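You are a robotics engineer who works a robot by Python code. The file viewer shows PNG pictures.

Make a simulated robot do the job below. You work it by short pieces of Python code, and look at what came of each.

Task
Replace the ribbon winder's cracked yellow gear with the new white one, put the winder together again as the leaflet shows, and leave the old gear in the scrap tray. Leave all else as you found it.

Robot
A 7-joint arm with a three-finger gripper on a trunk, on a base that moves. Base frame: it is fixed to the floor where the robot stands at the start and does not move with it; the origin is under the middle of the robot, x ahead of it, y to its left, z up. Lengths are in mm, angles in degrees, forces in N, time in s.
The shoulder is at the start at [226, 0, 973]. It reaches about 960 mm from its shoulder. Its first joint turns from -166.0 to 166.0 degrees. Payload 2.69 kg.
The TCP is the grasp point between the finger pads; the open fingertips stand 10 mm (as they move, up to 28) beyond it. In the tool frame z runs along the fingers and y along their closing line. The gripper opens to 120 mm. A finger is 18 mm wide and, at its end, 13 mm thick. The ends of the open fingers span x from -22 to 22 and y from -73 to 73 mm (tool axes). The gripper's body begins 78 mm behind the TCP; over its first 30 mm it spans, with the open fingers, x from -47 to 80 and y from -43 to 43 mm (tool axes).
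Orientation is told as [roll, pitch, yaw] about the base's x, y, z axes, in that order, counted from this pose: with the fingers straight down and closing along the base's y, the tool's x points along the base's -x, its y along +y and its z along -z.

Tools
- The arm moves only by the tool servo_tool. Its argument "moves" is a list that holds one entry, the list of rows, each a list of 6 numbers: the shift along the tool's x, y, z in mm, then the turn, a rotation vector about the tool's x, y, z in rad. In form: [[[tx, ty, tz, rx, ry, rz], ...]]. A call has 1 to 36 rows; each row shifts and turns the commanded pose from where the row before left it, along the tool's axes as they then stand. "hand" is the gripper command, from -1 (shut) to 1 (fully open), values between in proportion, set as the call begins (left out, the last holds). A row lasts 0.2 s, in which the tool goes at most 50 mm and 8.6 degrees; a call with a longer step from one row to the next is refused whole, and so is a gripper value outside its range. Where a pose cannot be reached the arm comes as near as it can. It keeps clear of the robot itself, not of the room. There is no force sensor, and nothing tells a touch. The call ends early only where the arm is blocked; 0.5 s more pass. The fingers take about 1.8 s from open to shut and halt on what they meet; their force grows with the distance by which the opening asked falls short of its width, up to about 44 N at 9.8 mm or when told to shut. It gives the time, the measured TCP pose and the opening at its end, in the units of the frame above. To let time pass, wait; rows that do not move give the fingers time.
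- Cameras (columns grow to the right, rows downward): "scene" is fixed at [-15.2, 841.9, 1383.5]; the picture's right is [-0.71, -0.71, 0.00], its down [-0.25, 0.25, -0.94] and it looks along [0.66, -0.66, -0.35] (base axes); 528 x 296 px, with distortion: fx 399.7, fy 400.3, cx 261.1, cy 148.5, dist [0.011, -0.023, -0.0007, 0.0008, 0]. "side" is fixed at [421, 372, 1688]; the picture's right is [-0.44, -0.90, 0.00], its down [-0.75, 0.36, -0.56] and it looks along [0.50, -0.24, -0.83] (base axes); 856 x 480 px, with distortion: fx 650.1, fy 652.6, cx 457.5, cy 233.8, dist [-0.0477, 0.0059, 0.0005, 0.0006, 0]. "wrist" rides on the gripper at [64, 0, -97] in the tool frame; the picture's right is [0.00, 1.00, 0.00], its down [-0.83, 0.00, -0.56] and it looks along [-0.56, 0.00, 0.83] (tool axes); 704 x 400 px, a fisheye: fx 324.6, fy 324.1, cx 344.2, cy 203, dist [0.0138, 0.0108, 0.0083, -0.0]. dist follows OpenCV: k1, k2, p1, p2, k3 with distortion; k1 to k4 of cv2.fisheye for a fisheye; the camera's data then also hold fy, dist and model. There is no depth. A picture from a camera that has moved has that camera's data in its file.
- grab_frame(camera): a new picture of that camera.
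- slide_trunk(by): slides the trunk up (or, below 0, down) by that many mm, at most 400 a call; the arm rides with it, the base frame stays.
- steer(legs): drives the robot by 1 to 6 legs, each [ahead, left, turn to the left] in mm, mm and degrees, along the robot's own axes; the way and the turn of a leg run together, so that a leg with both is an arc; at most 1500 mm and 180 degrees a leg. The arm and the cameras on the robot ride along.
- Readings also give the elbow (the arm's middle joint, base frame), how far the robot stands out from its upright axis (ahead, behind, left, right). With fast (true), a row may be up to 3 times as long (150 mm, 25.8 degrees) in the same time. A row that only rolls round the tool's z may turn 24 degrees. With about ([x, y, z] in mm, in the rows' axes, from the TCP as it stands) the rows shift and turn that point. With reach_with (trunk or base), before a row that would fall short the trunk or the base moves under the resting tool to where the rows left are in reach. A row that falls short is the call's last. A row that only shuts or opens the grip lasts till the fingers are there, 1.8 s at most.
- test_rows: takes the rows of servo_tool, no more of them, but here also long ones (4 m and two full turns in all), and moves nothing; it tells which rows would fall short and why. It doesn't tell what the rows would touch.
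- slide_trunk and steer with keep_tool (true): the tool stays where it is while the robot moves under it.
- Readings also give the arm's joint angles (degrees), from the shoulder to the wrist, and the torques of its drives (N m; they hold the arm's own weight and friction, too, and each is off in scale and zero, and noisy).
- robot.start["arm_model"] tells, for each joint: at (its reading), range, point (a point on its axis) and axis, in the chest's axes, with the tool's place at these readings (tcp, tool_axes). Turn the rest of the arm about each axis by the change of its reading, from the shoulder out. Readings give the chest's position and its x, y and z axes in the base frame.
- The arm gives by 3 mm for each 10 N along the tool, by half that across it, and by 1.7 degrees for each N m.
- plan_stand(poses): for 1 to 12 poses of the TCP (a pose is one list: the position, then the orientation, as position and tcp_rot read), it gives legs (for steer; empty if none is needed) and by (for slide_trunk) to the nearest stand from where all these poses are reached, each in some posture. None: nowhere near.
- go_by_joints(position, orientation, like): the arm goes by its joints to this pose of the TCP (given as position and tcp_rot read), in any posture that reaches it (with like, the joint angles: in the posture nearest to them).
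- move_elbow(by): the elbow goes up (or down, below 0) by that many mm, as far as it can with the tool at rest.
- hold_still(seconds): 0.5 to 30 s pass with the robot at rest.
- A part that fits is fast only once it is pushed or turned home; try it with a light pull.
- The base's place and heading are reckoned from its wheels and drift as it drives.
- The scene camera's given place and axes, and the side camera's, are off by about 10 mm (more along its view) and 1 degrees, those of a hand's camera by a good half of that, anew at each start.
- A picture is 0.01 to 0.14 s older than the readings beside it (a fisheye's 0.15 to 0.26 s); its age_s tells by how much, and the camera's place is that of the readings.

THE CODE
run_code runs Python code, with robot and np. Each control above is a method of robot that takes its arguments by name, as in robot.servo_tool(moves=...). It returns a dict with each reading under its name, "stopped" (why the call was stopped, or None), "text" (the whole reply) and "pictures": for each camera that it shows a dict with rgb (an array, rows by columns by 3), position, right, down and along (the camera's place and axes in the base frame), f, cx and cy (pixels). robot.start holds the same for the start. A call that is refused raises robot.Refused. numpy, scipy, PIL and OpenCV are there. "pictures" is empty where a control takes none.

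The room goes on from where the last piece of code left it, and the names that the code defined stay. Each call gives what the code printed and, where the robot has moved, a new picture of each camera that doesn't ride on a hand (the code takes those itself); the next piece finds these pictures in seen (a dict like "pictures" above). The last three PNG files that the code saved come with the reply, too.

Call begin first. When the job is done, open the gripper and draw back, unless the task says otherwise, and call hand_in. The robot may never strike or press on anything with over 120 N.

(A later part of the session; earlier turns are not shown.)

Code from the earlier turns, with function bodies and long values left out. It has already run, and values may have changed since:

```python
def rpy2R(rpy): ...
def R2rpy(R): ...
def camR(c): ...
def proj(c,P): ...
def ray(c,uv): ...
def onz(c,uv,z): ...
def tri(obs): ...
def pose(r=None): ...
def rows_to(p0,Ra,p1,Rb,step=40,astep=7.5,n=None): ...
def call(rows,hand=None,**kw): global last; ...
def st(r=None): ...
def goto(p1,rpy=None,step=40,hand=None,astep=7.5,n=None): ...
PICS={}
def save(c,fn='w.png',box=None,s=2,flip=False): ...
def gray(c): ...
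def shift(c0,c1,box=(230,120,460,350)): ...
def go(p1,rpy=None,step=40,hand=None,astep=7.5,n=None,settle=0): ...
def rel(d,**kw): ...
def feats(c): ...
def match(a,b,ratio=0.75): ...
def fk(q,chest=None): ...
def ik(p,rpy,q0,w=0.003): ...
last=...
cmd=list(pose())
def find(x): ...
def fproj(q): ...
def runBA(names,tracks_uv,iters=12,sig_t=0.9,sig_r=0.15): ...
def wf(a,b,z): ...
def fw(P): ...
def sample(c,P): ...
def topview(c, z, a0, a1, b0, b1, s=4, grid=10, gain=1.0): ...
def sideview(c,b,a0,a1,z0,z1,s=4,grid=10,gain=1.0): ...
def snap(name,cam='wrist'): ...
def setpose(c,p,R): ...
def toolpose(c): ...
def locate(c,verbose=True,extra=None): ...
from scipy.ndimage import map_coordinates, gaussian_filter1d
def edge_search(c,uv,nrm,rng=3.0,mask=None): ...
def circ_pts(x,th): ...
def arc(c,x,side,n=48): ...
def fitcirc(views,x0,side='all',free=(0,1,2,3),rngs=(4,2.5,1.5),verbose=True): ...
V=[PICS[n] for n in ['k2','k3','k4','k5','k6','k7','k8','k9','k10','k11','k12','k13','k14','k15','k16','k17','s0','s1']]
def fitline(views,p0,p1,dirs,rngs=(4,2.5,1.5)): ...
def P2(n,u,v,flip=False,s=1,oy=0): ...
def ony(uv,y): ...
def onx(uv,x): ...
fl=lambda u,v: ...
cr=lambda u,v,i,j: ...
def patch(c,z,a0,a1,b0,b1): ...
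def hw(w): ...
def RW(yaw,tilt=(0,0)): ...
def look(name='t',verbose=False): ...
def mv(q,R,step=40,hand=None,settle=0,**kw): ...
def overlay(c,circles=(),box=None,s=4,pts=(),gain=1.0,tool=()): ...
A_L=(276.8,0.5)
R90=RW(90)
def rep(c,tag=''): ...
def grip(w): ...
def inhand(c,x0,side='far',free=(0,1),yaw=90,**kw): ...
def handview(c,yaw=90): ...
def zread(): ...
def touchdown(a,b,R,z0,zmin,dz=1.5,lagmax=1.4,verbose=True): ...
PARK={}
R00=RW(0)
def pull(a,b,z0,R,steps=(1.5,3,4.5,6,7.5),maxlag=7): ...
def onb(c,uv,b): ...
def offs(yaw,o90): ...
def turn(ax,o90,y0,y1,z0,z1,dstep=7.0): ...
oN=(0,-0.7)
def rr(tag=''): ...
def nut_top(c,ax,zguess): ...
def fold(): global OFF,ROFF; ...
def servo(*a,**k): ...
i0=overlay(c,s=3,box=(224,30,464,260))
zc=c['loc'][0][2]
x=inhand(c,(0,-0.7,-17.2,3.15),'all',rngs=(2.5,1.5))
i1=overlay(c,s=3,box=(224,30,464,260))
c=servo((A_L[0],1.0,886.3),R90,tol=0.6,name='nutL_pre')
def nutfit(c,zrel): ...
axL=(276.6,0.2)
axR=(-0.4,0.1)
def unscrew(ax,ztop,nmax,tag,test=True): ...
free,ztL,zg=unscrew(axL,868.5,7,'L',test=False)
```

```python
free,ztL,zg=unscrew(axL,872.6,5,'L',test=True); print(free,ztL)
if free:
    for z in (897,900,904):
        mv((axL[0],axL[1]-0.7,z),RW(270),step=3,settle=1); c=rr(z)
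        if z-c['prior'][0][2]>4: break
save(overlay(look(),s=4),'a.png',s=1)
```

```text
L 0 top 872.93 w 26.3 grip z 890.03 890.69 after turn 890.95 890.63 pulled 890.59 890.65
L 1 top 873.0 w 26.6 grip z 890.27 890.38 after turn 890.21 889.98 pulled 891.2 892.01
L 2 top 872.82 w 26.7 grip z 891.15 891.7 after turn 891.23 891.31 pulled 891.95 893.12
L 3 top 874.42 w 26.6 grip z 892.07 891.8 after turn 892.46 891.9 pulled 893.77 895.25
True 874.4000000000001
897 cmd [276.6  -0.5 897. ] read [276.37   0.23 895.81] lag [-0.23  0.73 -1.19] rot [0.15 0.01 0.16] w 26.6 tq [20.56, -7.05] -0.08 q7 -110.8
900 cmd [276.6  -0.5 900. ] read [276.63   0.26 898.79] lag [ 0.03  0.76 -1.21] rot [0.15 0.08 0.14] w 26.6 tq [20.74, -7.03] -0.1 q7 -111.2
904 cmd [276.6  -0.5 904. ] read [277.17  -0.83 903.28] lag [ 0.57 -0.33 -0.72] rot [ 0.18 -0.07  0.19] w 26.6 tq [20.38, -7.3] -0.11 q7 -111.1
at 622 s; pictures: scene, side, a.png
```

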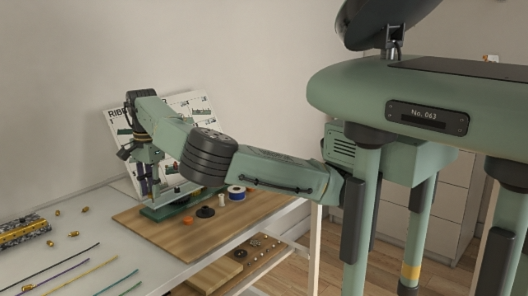

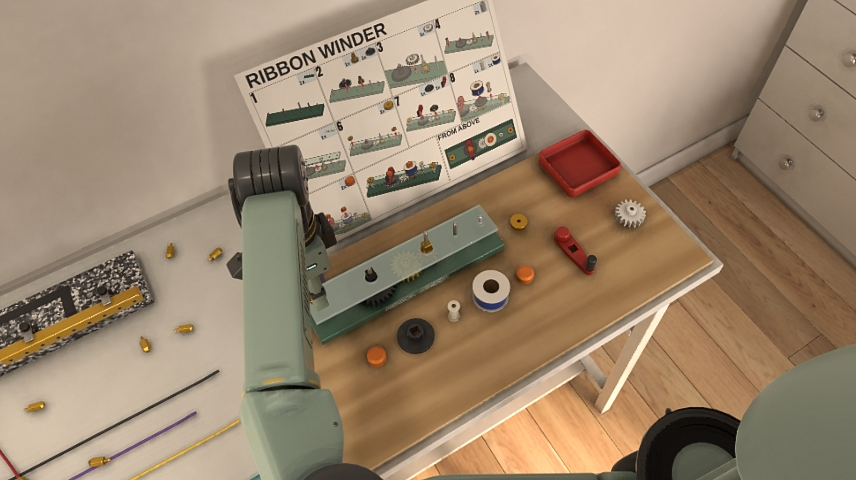

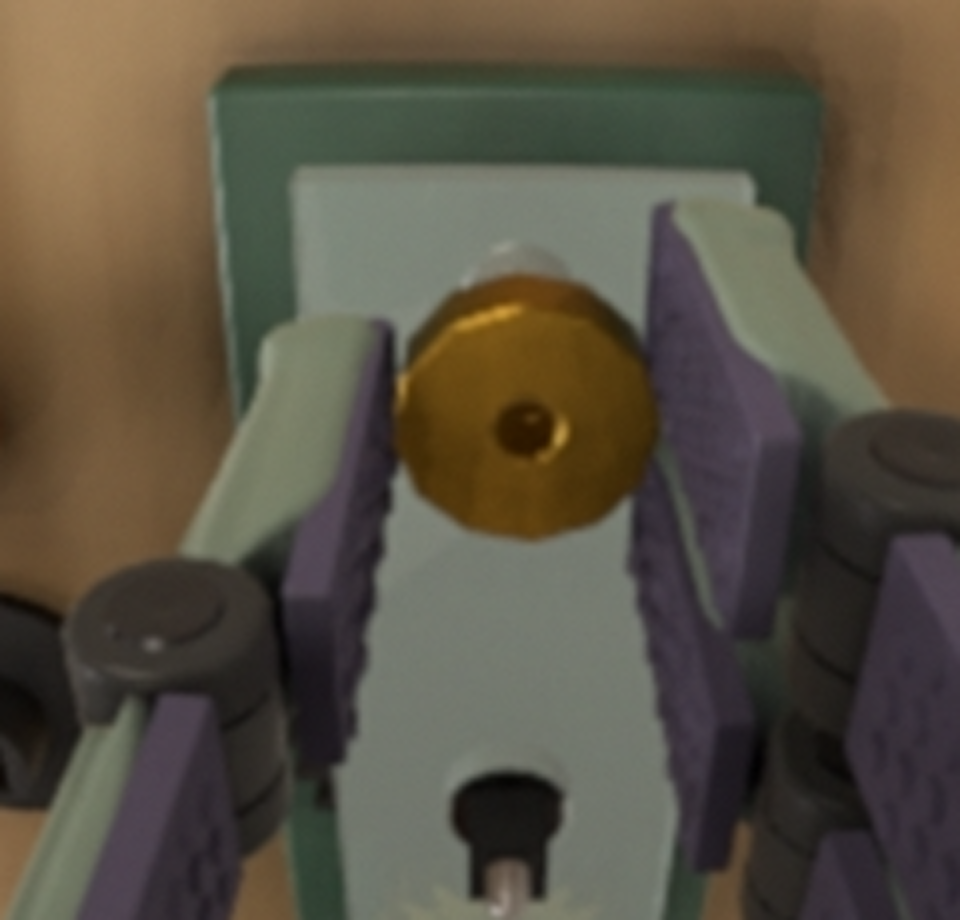

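```python
mv((axL[0],-0.5,950),RW(270),step=10); mv((axL[0]-50,0,950),RW(180)); mv((150,0,950),R90); mv((-65,45,950),R90,settle=1); c=look('nutL_up'); xn=inhand(c,(0,-0.7,-17.2,3.15),'all',rngs=(2.5,1.5))
mv((-65,45,856),R90,step=25); c=servo((-65,45,852),R90,tol=1.0)
c=touchdown(-65,45,R90,846.5,837,dz=1.5,lagmax=1.0); rep(c); zc=c['loc'][0][2]
mv((-65,45,zc),R90); grip(28); grip(38); c=look('nutL_rel'); x=inhand(c,(0,-0.7,-17.2,3.15),'all',rngs=(2.5,1.5)); i1=overlay(c,s=3,box=(224,30,464,260))
PARK['nutL']=fw(c['loc'][0])+x[:3]; print(PARK['nutL'])
mv((-65,45,875),R90,step=8); mv((-65,45,945),R90,hand=1)
for i,(q,R) in enumerate([((20,0,925),R90),((100,0,935),R90),((200,0,925),R90),((270,0,925),R00),((190,0,925),R00),((100,0,930),R00),((20,0,925),R00)]):
    mv(q,R,settle=2); look('p%d'%i,True)
save(np.vstack([np.hstack([PICS['p%d'%i]['rgb'] for i in js]) for js in ((0,1),(2,3),(4,6))]),'a.png',s=1)
```

```text
[ -0.25  -1.01 -17.2    3.15] n 48 med 0.24
servo it 1 at [-64.34  45.24 852.16] rot err [0.12 0.2  0.04] OFF [-0.04 -0.27 -0.34] [0.03 0.08 0.02]
touchdown [(846.5, 848.24)]
 cmd [-65.   45.  846.5] at [-64.29  45.51 848.24] lag [0.71 0.51 1.74] rot [-0.03 -0.28 -0.02] w 26.6 tq [21.58, -7.38] -0.12
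[ -1.23  -0.56 -17.2    3.15] n 48 med 0.19
[-66.42  45.41 830.32]
locate n 173 / 182 d [-0.45  1.02  1.15 -0.15 -0.13  0.07] sd [0.08 0.09 0.16]
locate n 143 / 153 d [ 0.77 -0.65  0.18 -0.11 -0.05  0.03] sd [0.08 0.09 0.16]
locate n 85 / 97 d [-0.54 -1.14 -0.03 -0.03  0.1  -0.02] sd [0.13 0.12 0.18]
locate n 104 / 117 d [-0.79  0.84 -0.46 -0.   -0.03 -0.02] sd [0.23 0.13 0.26]
locate n 169 / 187 d [-0.85  0.95  0.07  0.17  0.05  0.02] sd [0.15 0.12 0.22]
locate n 218 / 230 d [-0.77 -0.4   0.23  0.19 -0.03 -0.1 ] sd [0.09 0.11 0.19]
locate n 227 / 244 d [-0.24  0.4   0.19  0.15 -0.09  0.03] sd [0.08 0.11 0.15]
at 649 s; pictures: scene, side, a.png
```

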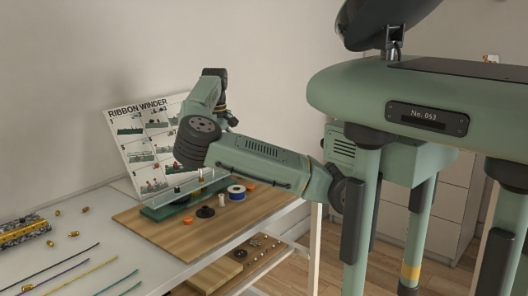

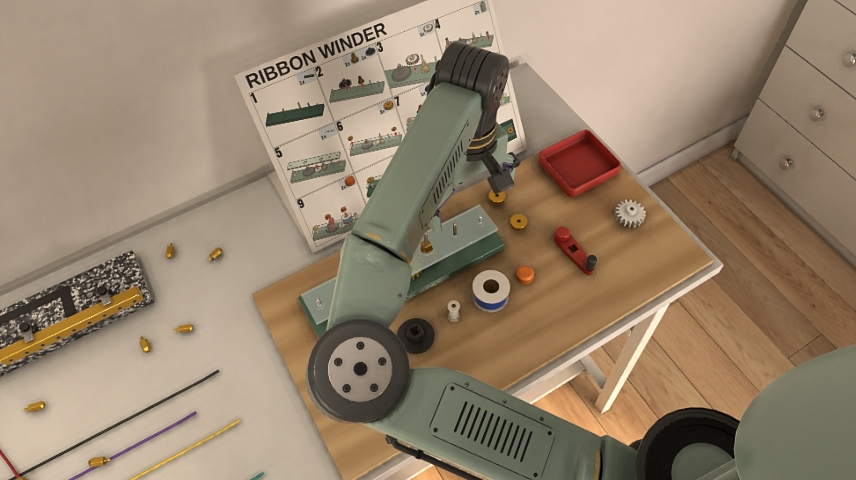

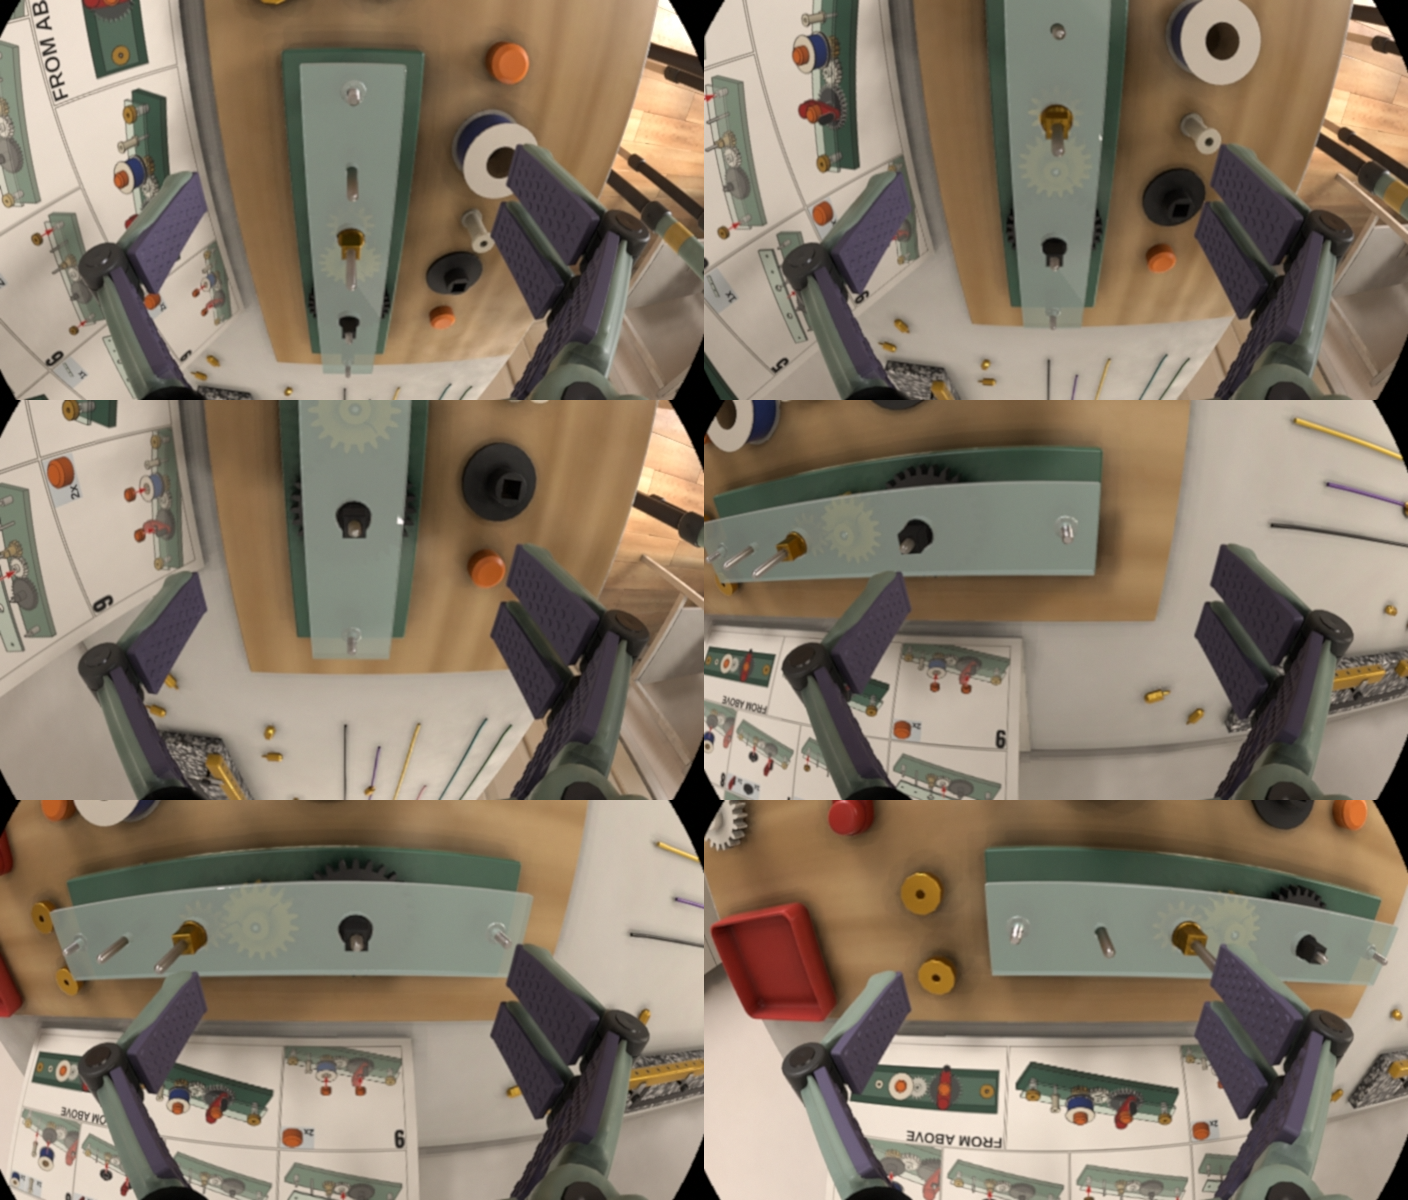

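```python
def touchdown(a,b,R,z0,zmin,dz=1.5,verbose=True):
    "lower until the hand has stopped following for a step and lags"
    z=z0; hist=[]
    while z>=zmin-1e-6:
        mv((a,b,z),R,settle=1,step=10); c=look(); zz=c['loc'][0][2]; hist.append((round(float(z),1),round(float(zz),2)))
        if len(hist)>1 and zz-z>1.3 and hist[-2][1]-zz<0.35: break
        z-=dz
    if verbose: print('touchdown',hist)
    return c
VP=[PICS['p%d'%i] for i in range(7)]
print('plate front bottom',end=' '); fitline([PICS['s0'],PICS['s1']],(-10,-26.9,849.5),(285,-26.9,849.5),[(0,0,1)],rngs=(2.5,1.5))
print('plate front top',end=' '); fitline([PICS['s0'],PICS['s1']],(-10,-26.9,854),(285,-26.9,854),[(0,0,1)],rngs=(2.5,1.5))
print('right end',end=' '); fitline([PICS['p6'],PICS['p4'],PICS['k2'],PICS['k3'],PICS['k17']],(-15.5,-24,854.3),(-15.5,24,854.3),[(1,0,0)])
print('left end',end=' '); fitline([PICS['p3'],PICS['p4'],PICS['p2'],PICS['k4'],PICS['k17']],(292,-24,854.3),(292,24,854.3),[(1,0,0)])
save(np.vstack([np.hstack([topview(PICS[n],854.3,a-20,a+20,-20,20,s=9,grid=5,gain=1.3) for n,a in L]) for L in ([('p6',0),('p6',45),('p5',96),('p4',191)],[('p0',0),('p1',45),('p1',96),('p3',277)])]),'b.png',s=1)
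mv((138,0,935),R90,hand=hw(68)); c=servo((138,0.4,900),R90,tol=0.6); mv((138,0.4,880),R90,step=8); c=servo((138,0.4,877.3),R90,name='plate_pre'); save(c,'a.png')
```

```text
plate front bottom [-10.   -26.9  848.84] [285.   -26.9  848.84] 77 0.15
plate front top [-10.   -26.9  855.14] [285.   -26.9  855.14] 69 0.28
right end [-16.63 -24.   854.3 ] [-16.63  24.   854.3 ] 160 0.17
left end [294.26 -24.   854.3 ] [294.26  24.   854.3 ] 152 0.21
!! off by [ 1.01 -0.03 -3.95] 0.46 None
servo it 4 at [138.16   0.34 900.45] rot err [ 0.24  0.07 -0.11] OFF [-0.04  0.15  0.95] [ 0.1  -0.16 -0.14]
servo it 0 at [137.94   0.39 877.11] rot err [-0.14  0.07 -0.1 ] OFF [0. 0. 0.] [0. 0. 0.]
at 658 s; pictures: scene, side, b.png, a.png
```

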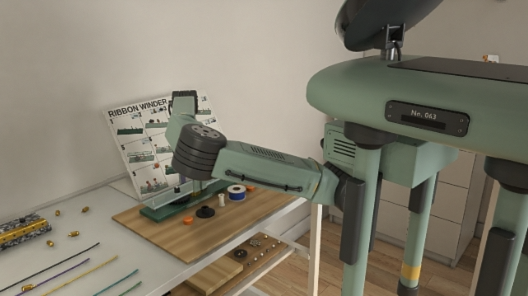

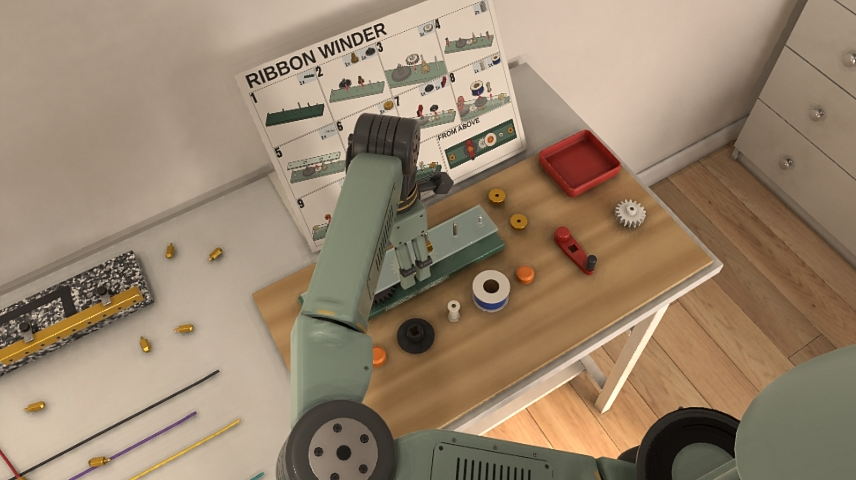

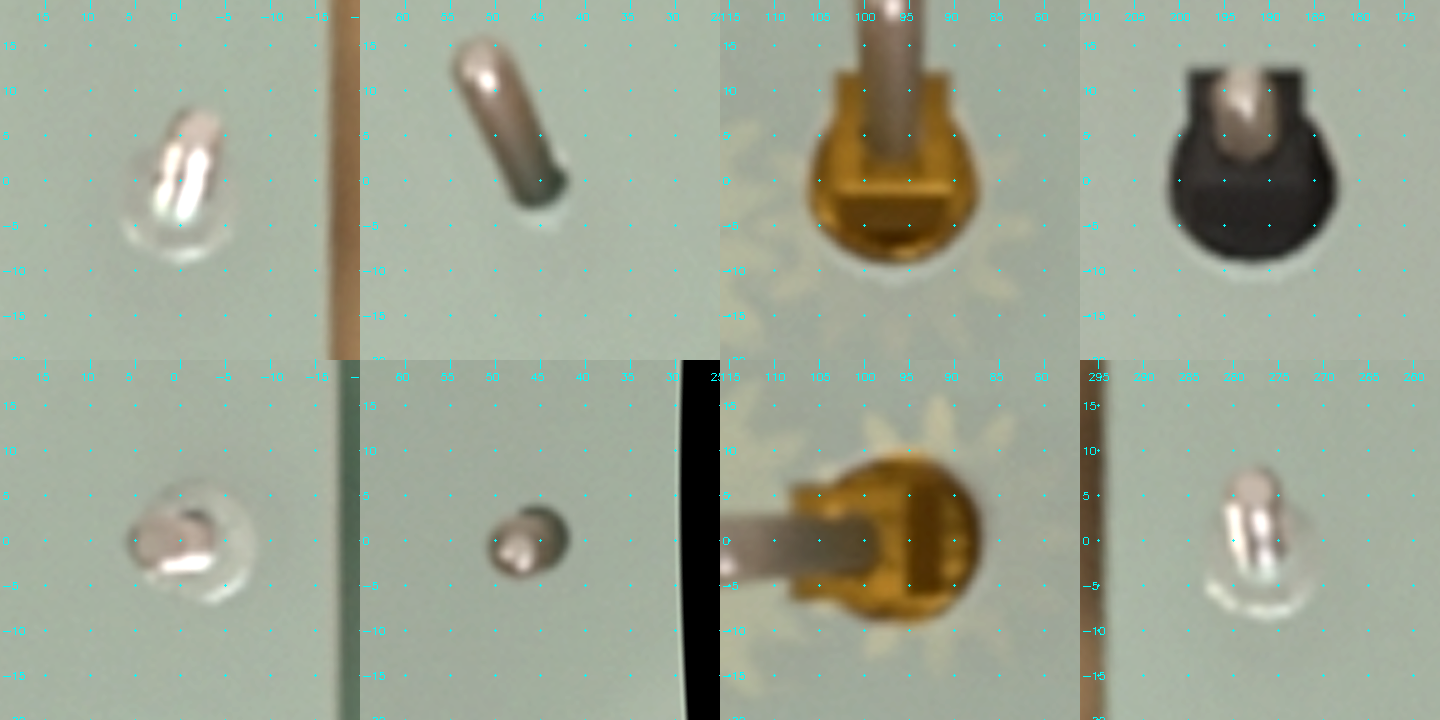

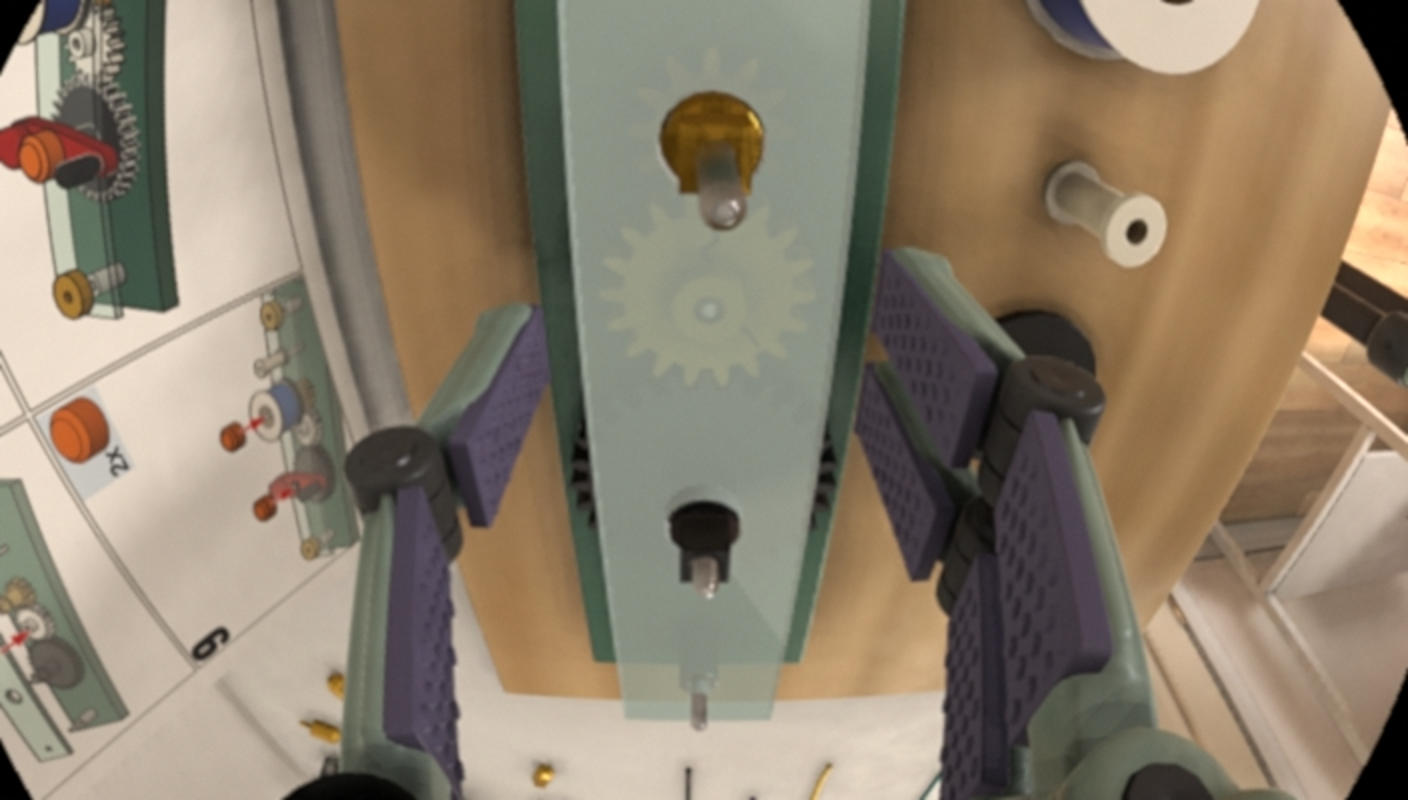

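```python
c=servo((138,0.4,876.6),R90,name='plate_pre',ztol=0.4)
print(grip(56),grip(42)); c=look('plate_g'); rep(c)
ok=True
for z in (879,882,886,891,897):
    mv((138,0.4,z),R90,step=3,settle=1); c=look('plate_%d'%z); rep(c)
    if z-c['loc'][0][2]>3: ok=False; break
save(c,'a.png')
```

```text
servo it 1 at [137.97   0.3  876.71] rot err [-0.07  0.   -0.06] OFF [-0.    0.02  0.15] [-0.03  0.01 -0.03]
55.7 54.2
 cmd [138.    0.4 876.6] at [138.01   0.3  876.44] lag [ 0.01 -0.1  -0.16] rot [0.08 0.02 0.05] w 54.2 tq [18.17, -6.72] -0.19
 cmd [138.    0.4 879. ] at [138.05   0.27 877.01] lag [ 0.05 -0.13 -1.99] rot [0.09 0.03 0.05] w 54.2 tq [18.83, -7.3] -0.08
 cmd [138.    0.4 882. ] at [137.35   0.74 880.53] lag [-0.65  0.34 -1.47] rot [0.14 0.04 0.03] w 54.2 tq [19.21, -7.52] -0.13
 cmd [138.    0.4 886. ] at [137.42   0.64 884.35] lag [-0.58  0.24 -1.65] rot [0.09 0.02 0.01] w 54.2 tq [18.58, -7.13] -0.09
 cmd [138.    0.4 891. ] at [138.01   0.14 889.54] lag [ 0.01 -0.26 -1.46] rot [ 0.12 -0.01  0.05] w 54.2 tq [18.96, -7.3] -0.13
 cmd [138.    0.4 897. ] at [137.9    0.16 895.18] lag [-0.1  -0.24 -1.82] rot [0.06 0.08 0.04] w 54.2 tq [18.74, -7.43] -0.09
at 666 s; pictures: scene, side, a.png
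```

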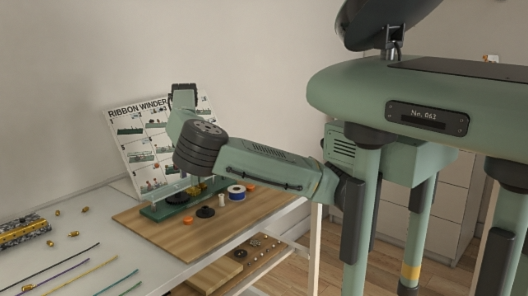

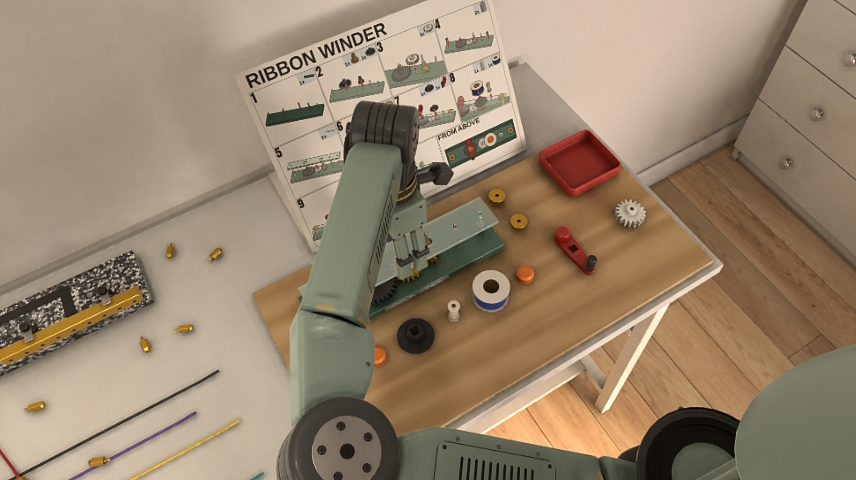

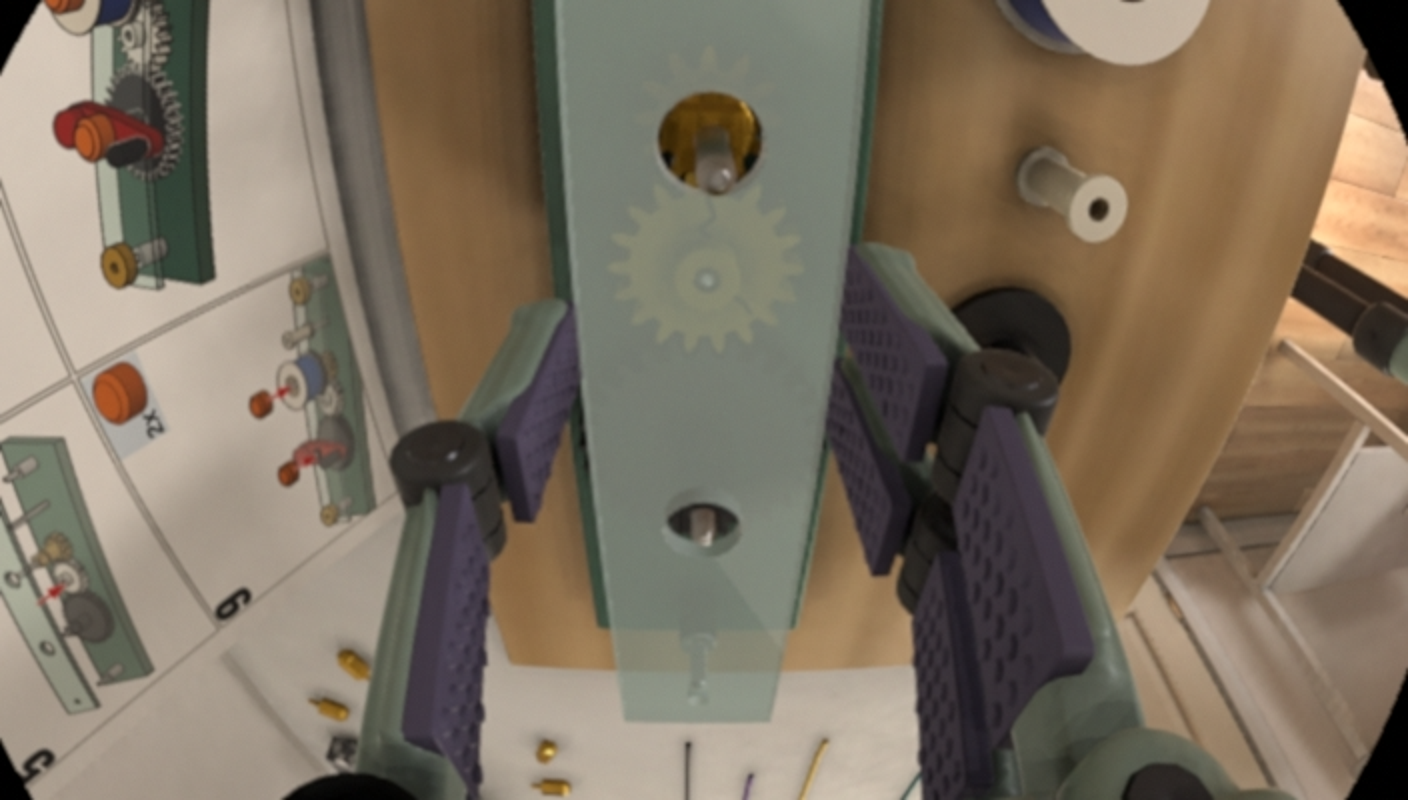

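```python
for z in (905,913,922,932,945):
    mv((138,0.4,z),R90,step=4,settle=1); c=look('plate_%d'%z); rep(c)
rows=rows_to(cmd[0],cmd[1],wf(138,-178,945),R90)+rows_to(wf(138,-178,945),R90,wf(138,-178,838),R90)
print(robot.test_rows(moves=[rows])['text'])
print(ik(wf(138,-178,838),[0,0,96.2],np.array(last['joint angles'])))
save(c,'a.png')
```

```text
cmd [138.    0.4 905. ] at [138.31   0.35 902.35] lag [ 0.31 -0.05 -2.65] rot [0.1  0.03 0.06] w 54.2 tq [18.8, -7.13] -0.07
 cmd [138.    0.4 913. ] at [137.46  -0.33 910.87] lag [-0.54 -0.73 -2.13] rot [0.07 0.05 0.04] w 54.2 tq [18.36, -6.61] -0.08
 cmd [138.    0.4 922. ] at [137.5   -0.11 920.71] lag [-0.5  -0.51 -1.29] rot [0.12 0.04 0.06] w 54.2 tq [18.77, -7.06] -0.09
 cmd [138.    0.4 932. ] at [137.88   0.38 930.12] lag [-0.12 -0.02 -1.88] rot [ 0.11 -0.01  0.07] w 54.2 tq [18.47, -7.0] -0.09
 cmd [138.    0.4 945. ] at [137.62   0.14 942.7 ] lag [-0.38 -0.26 -2.3 ] rot [0.07 0.03 0.05] w 54.2 tq [18.58, -7.19] -0.08
every row is in reach
(array([-92.5 , 106.58,  76.64, 137.79,  69.12,  86.42,  37.22]), np.float64(0.00013782020365644471), array([ 478.88,  454.52, 1083.39]))
at 670 s; pictures: scene, side, a.png
```

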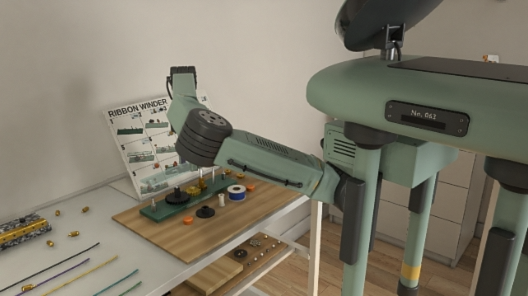

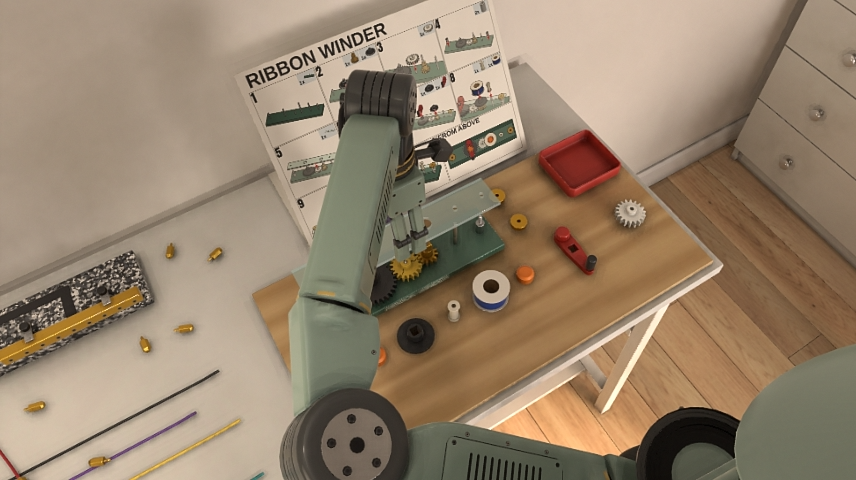

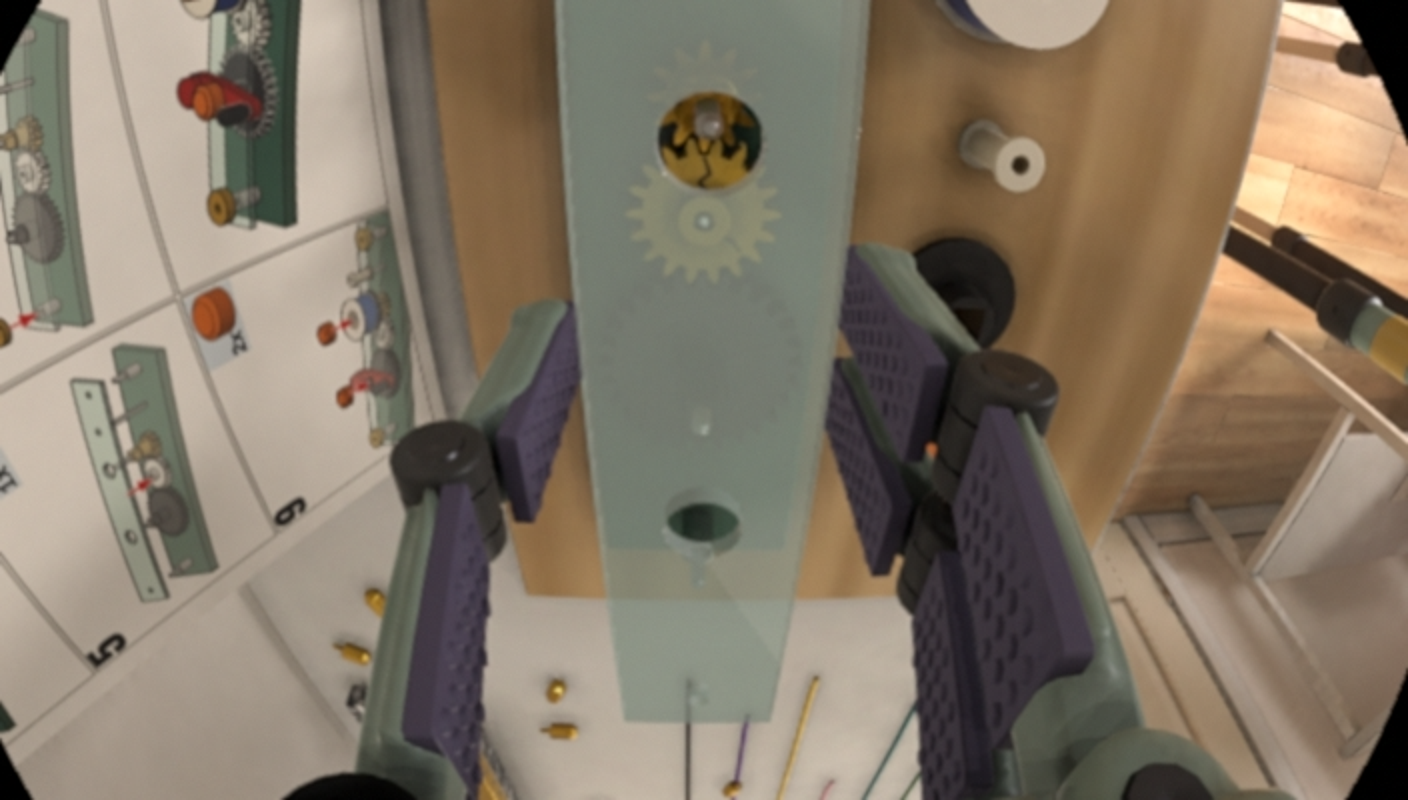

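```python
mv((138,-178,945),R90,step=20); mv((138,-178,852),R90,step=15); c=servo((138,-178,848),R90,tol=1.0,ztol=1.0); print(last['elbow'])
c=touchdown(138,-178,R90,843,834,dz=1.5); rep(c); zc=c['loc'][0][2]; PICS['plate_down']=c
mv((138,-178,zc),R90); grip(56); grip(66); c=look('plate_rel'); rep(c); PARK['plate']=fw(c['loc'][0]); save(c,'a.png')
mv((138,-178,880),R90,step=8); mv((138,-178,945),R90)
```

```text
servo it 1 at [ 138.18 -178.36  848.03] rot err [-0.19  0.02 -0.04] OFF [-0.12 -0.18  1.13] [-0.06  0.02  0.01]
[485.2, 458.6, 1061.9]
touchdown [(843.0, 843.41), (841.5, 841.38), (840.0, 840.29), (838.5, 838.92), (837.0, 838.7)]
 cmd [ 138. -178.  837.] at [ 138.17 -177.52  838.7 ] lag [0.17 0.48 1.7 ] rot [ 0.19  0.01 -0.07] w 54.2 tq [12.35, -4.97] -0.13
 cmd [ 138.  -178.   838.7] at [ 138.17 -177.53  838.7 ] lag [ 0.17  0.47 -0.  ] rot [ 0.19  0.01 -0.07] w 66.4 tq [13.29, -5.49] -0.05
at 683 s; pictures: scene, side, a.png
```

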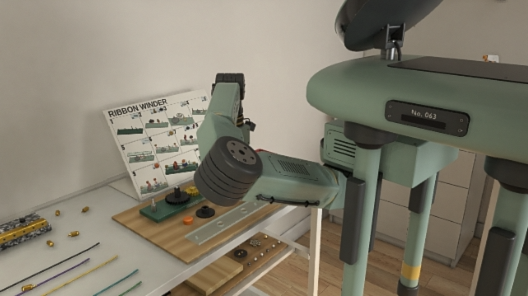

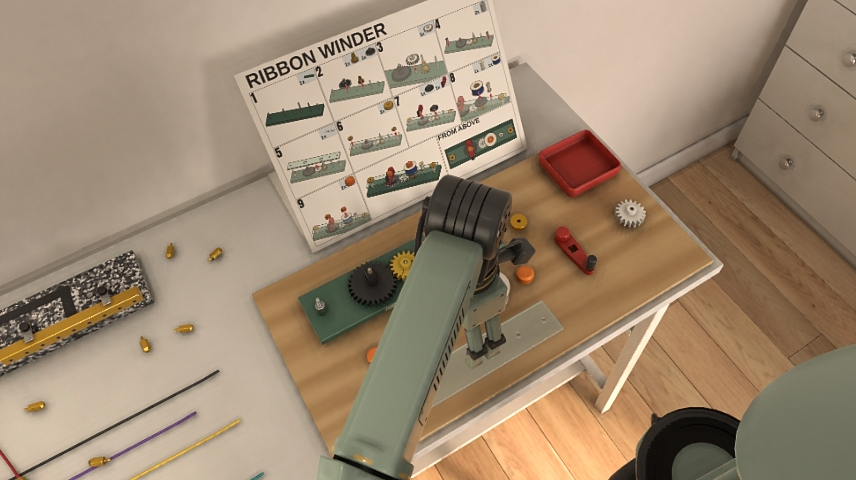

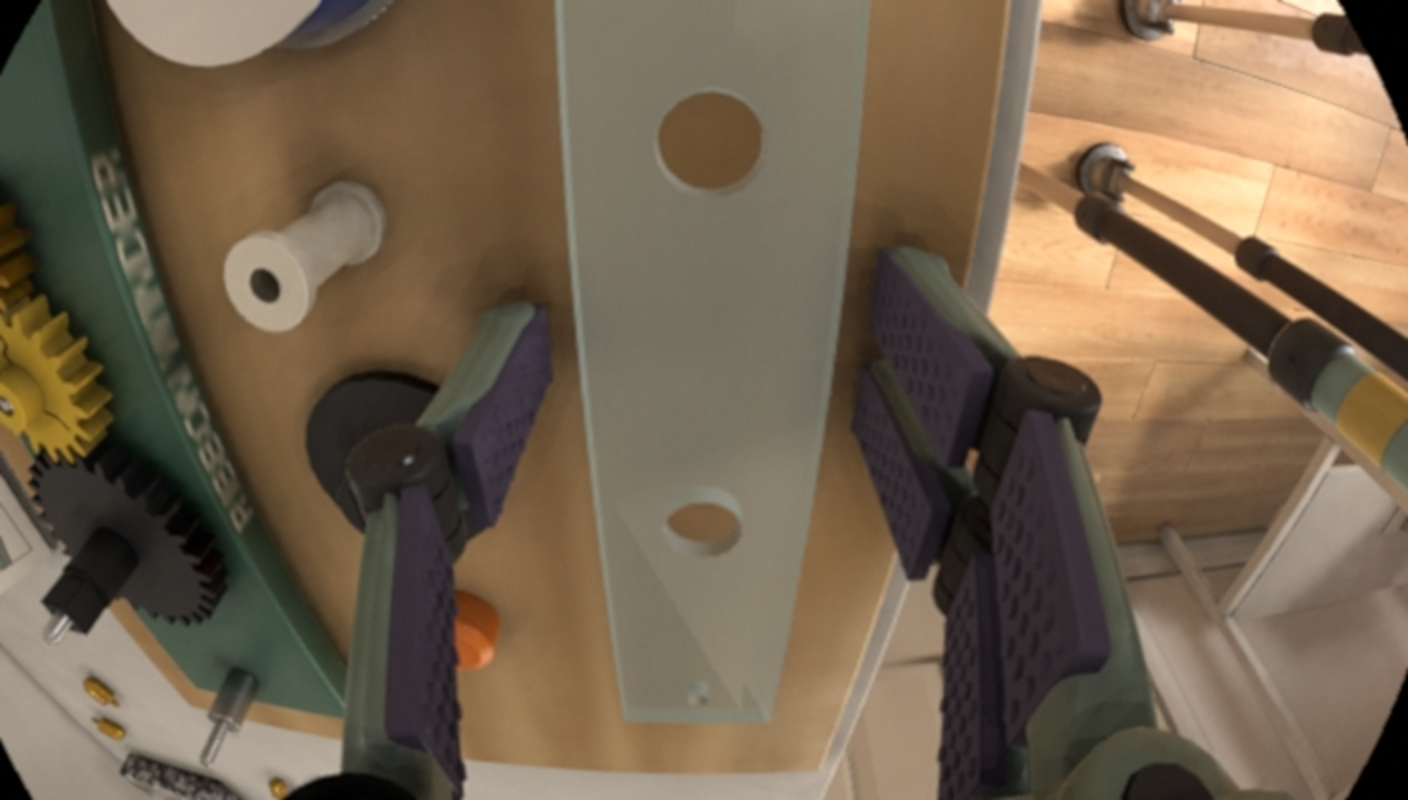

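```python
mv((135,0,945),R90,hand=1)
for i,(q,R) in enumerate([((135,0,925),R90),((185,0,925),R90),((135,0,925),R00),((135,45,925),R00),((100,0,925),RW(45))]):
    mv(q,R,settle=2); look('y%d'%i,True)
mv((135,0,935),R90)
save(np.vstack([np.hstack([topview(PICS[n],838,75,185,-40,40,s=6.5,grid=5,gain=1.3) for n in L]) for L in (('y0','y1'),('y2','y3'))]),'a.png',s=1)
save(PICS['y2'],'b.png',box=(200,40,500,240),s=4)
```

```text
locate n 98 / 109 d [-0.24  0.35  0.16 -0.02  0.08  0.05] sd [0.09 0.11 0.17]
locate n 88 / 102 d [-0.27  0.89  0.14 -0.07  0.02  0.05] sd [0.13 0.12 0.18]
locate n 189 / 213 d [-0.23  0.14  0.16 -0.01 -0.   -0.06] sd [0.11 0.11 0.2 ]
locate n 255 / 269 d [-0.48 -0.06 -0.66 -0.03  0.08 -0.11] sd [0.07 0.07 0.12]
locate n 242 / 260 d [ 0.44 -0.29  0.59  0.07 -0.1   0.07] sd [0.08 0.11 0.17]
at 694 s; pictures: scene, side, a.png, b.png
```

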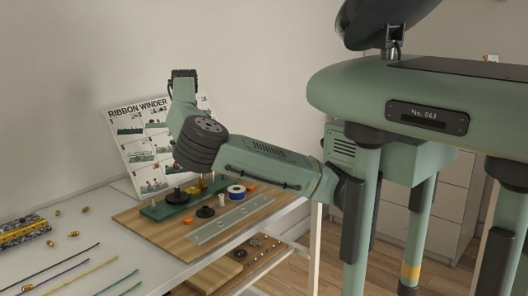

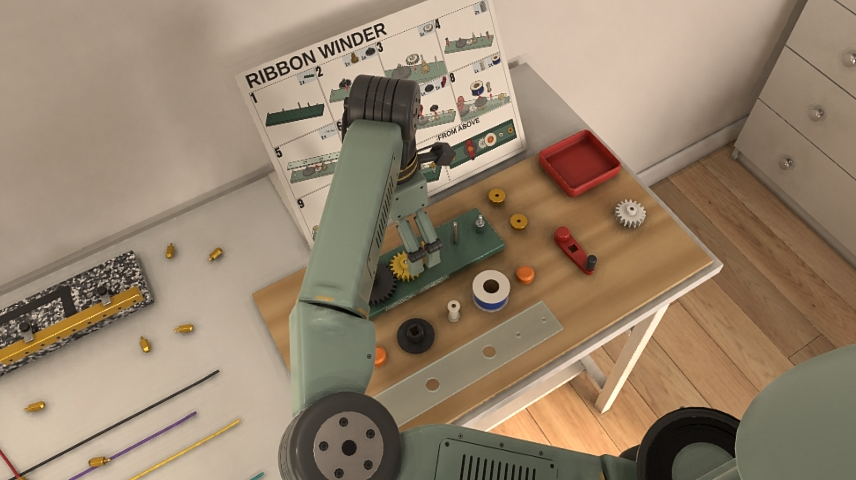

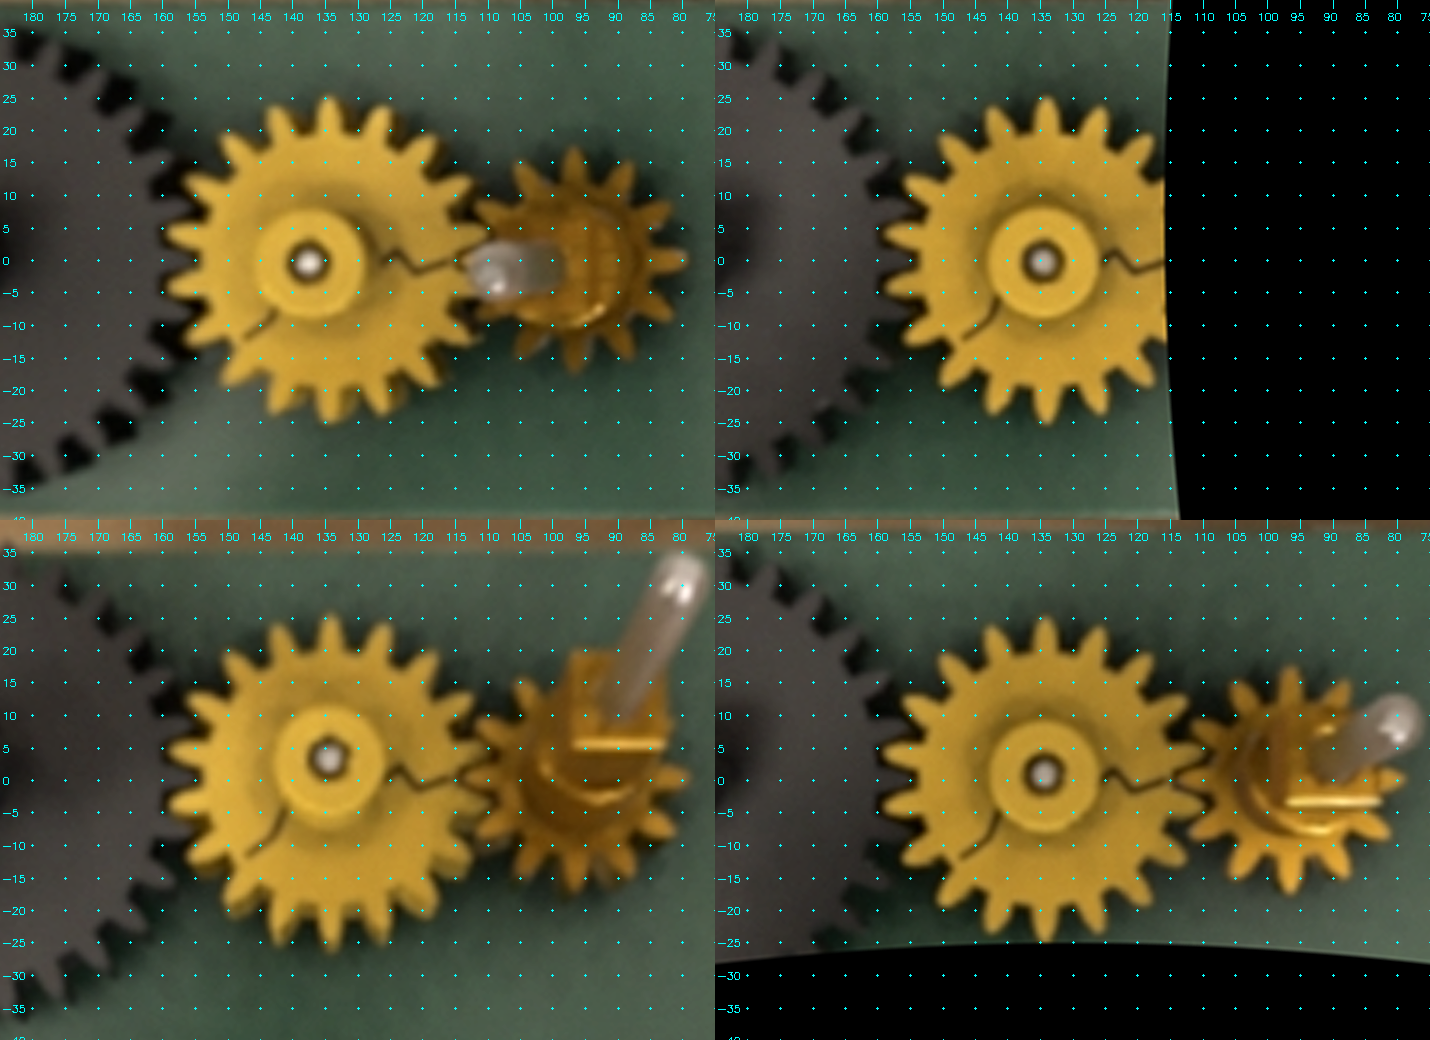

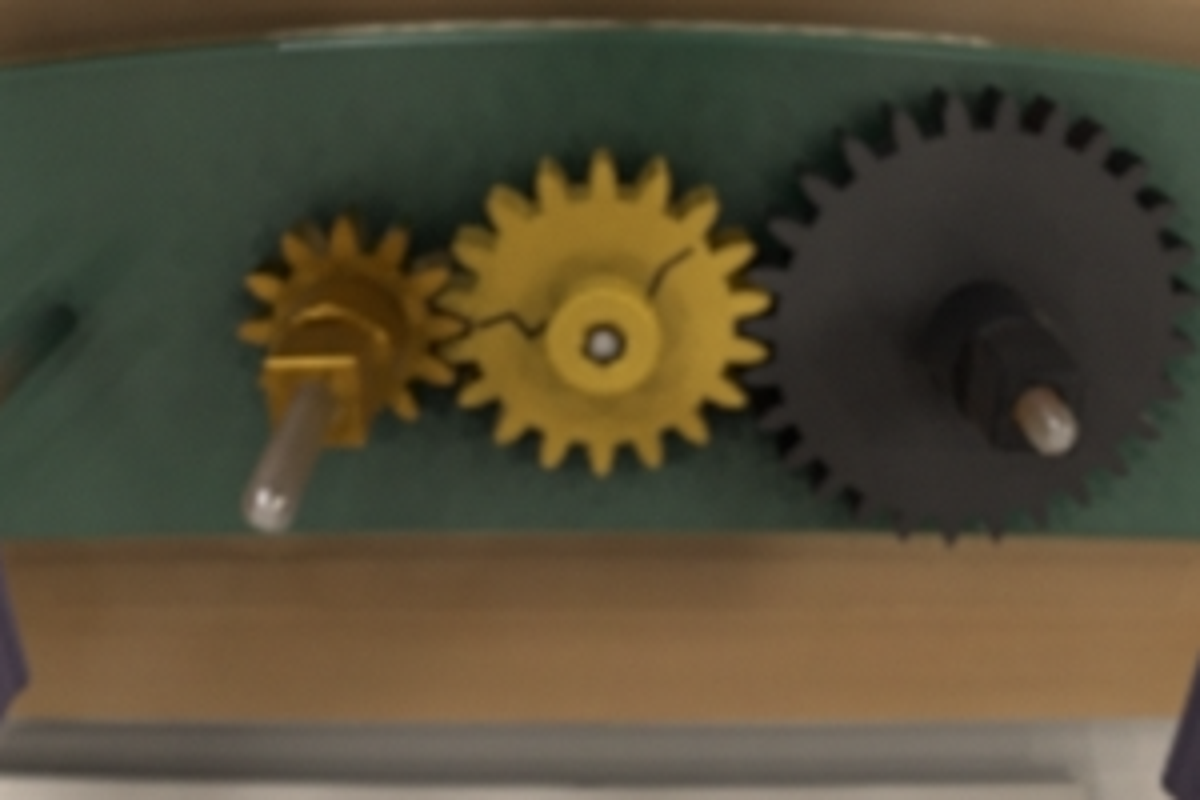

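```python
VY=[PICS['y%d'%i] for i in range(5)]
print('hub',end=' '); fitcirc(VY,(134.3,0.1,846,8),'far',rngs=(2.5,1.5)); print('bore',end=' '); fitcirc(VY,(134.3,0.1,846,3.3),'far',rngs=(1.5,1.2))
def phase(c,a,b,z,r=22.5,N=18,ch=0,arcs=None):
    th=np.radians(np.arange(0,360,0.5)); v=sample(c,wf(a+r*np.cos(th),b+r*np.sin(th),np.full_like(th,z))[None])[0].astype(float)[:,ch]
    w=np.ones_like(th) if arcs is None else arcs(np.degrees(th)).astype(float)
    v=v-gaussian_filter1d(v,40,mode='wrap'); s=(w*v*np.exp(1j*N*th)).sum()/w.sum()
    return np.degrees(np.angle(s))/N%(360/N),abs(s)
for c in VY: print(phase(c,134.3,0.1,838.3),phase(c,96.4,0.1,838.3,15.5,12),phase(c,191.5,0.2,838.3,35.5,28))
print('base top',end=' '); fitline([PICS['y0'],PICS['y1'],PICS['y2'],PICS['y3'],PICS['y4']],(60,41,827),(220,41,827),[(0,1,0),(0,0,1)])
A_G=(134.3,0.1)
mv((A_G[0],0.8,920),R90,hand=hw(62)); c=servo((A_G[0],0.8,885),R90,tol=0.6); mv((A_G[0],0.8,862),R90,step=8); c=servo((A_G[0],0.8,858),R90,name='yg_pre'); save(c,'a.png')
```

```text
hub [134.3   -0.29 846.98   7.89] n 120 med 0.18
bore [134.17  -0.16 847.58   3.23] n 120 med 0.14
(np.float64(9.938011896059392), np.float64(29.792440143998967)) (np.float64(29.84854153416866), np.float64(14.024693507333833)) (np.float64(0.03580636606381237), np.float64(1.0744566726159548))
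(np.float64(9.952810289171923), np.float64(27.33962464707717)) (np.float64(0.0), np.float64(0.0)) (np.float64(1.474830236640767), np.float64(0.15581478887537092))
(np.float64(10.206944868812565), np.float64(27.994978053314732)) (np.float64(0.06688520700865976), np.float64(14.25999421003602)) (np.float64(1.92149812116725), np.float64(2.5642083826803677))
(np.float64(10.068061687273508), np.float64(30.962618022999088)) (np.float64(0.1726768068561333), np.float64(21.70287964785927)) (np.float64(7.971103562925299), np.float64(0.5590853958316402))
(np.float64(10.070449666417824), np.float64(22.77943834602193)) (np.float64(29.805598200814256), np.float64(11.670170410337729)) (np.float64(2.652506429658368), np.float64(1.4016153827253535))
base top [ 60.    42.57 824.39] [220.    42.57 824.39] 181 0.23
servo it 4 at [133.94   0.89 885.37] rot err [0.18 0.32 0.09] OFF [ 0.22 -0.22 -0.39] [-0.18 -0.06  0.11]
servo it 6 at [134.18   0.49 858.41] rot err [ 0.16 -0.4  -0.39] OFF [ 0.03  0.54 -0.46] [-0.    0.17 -0.01]
at 708 s; pictures: scene, side, a.png
```

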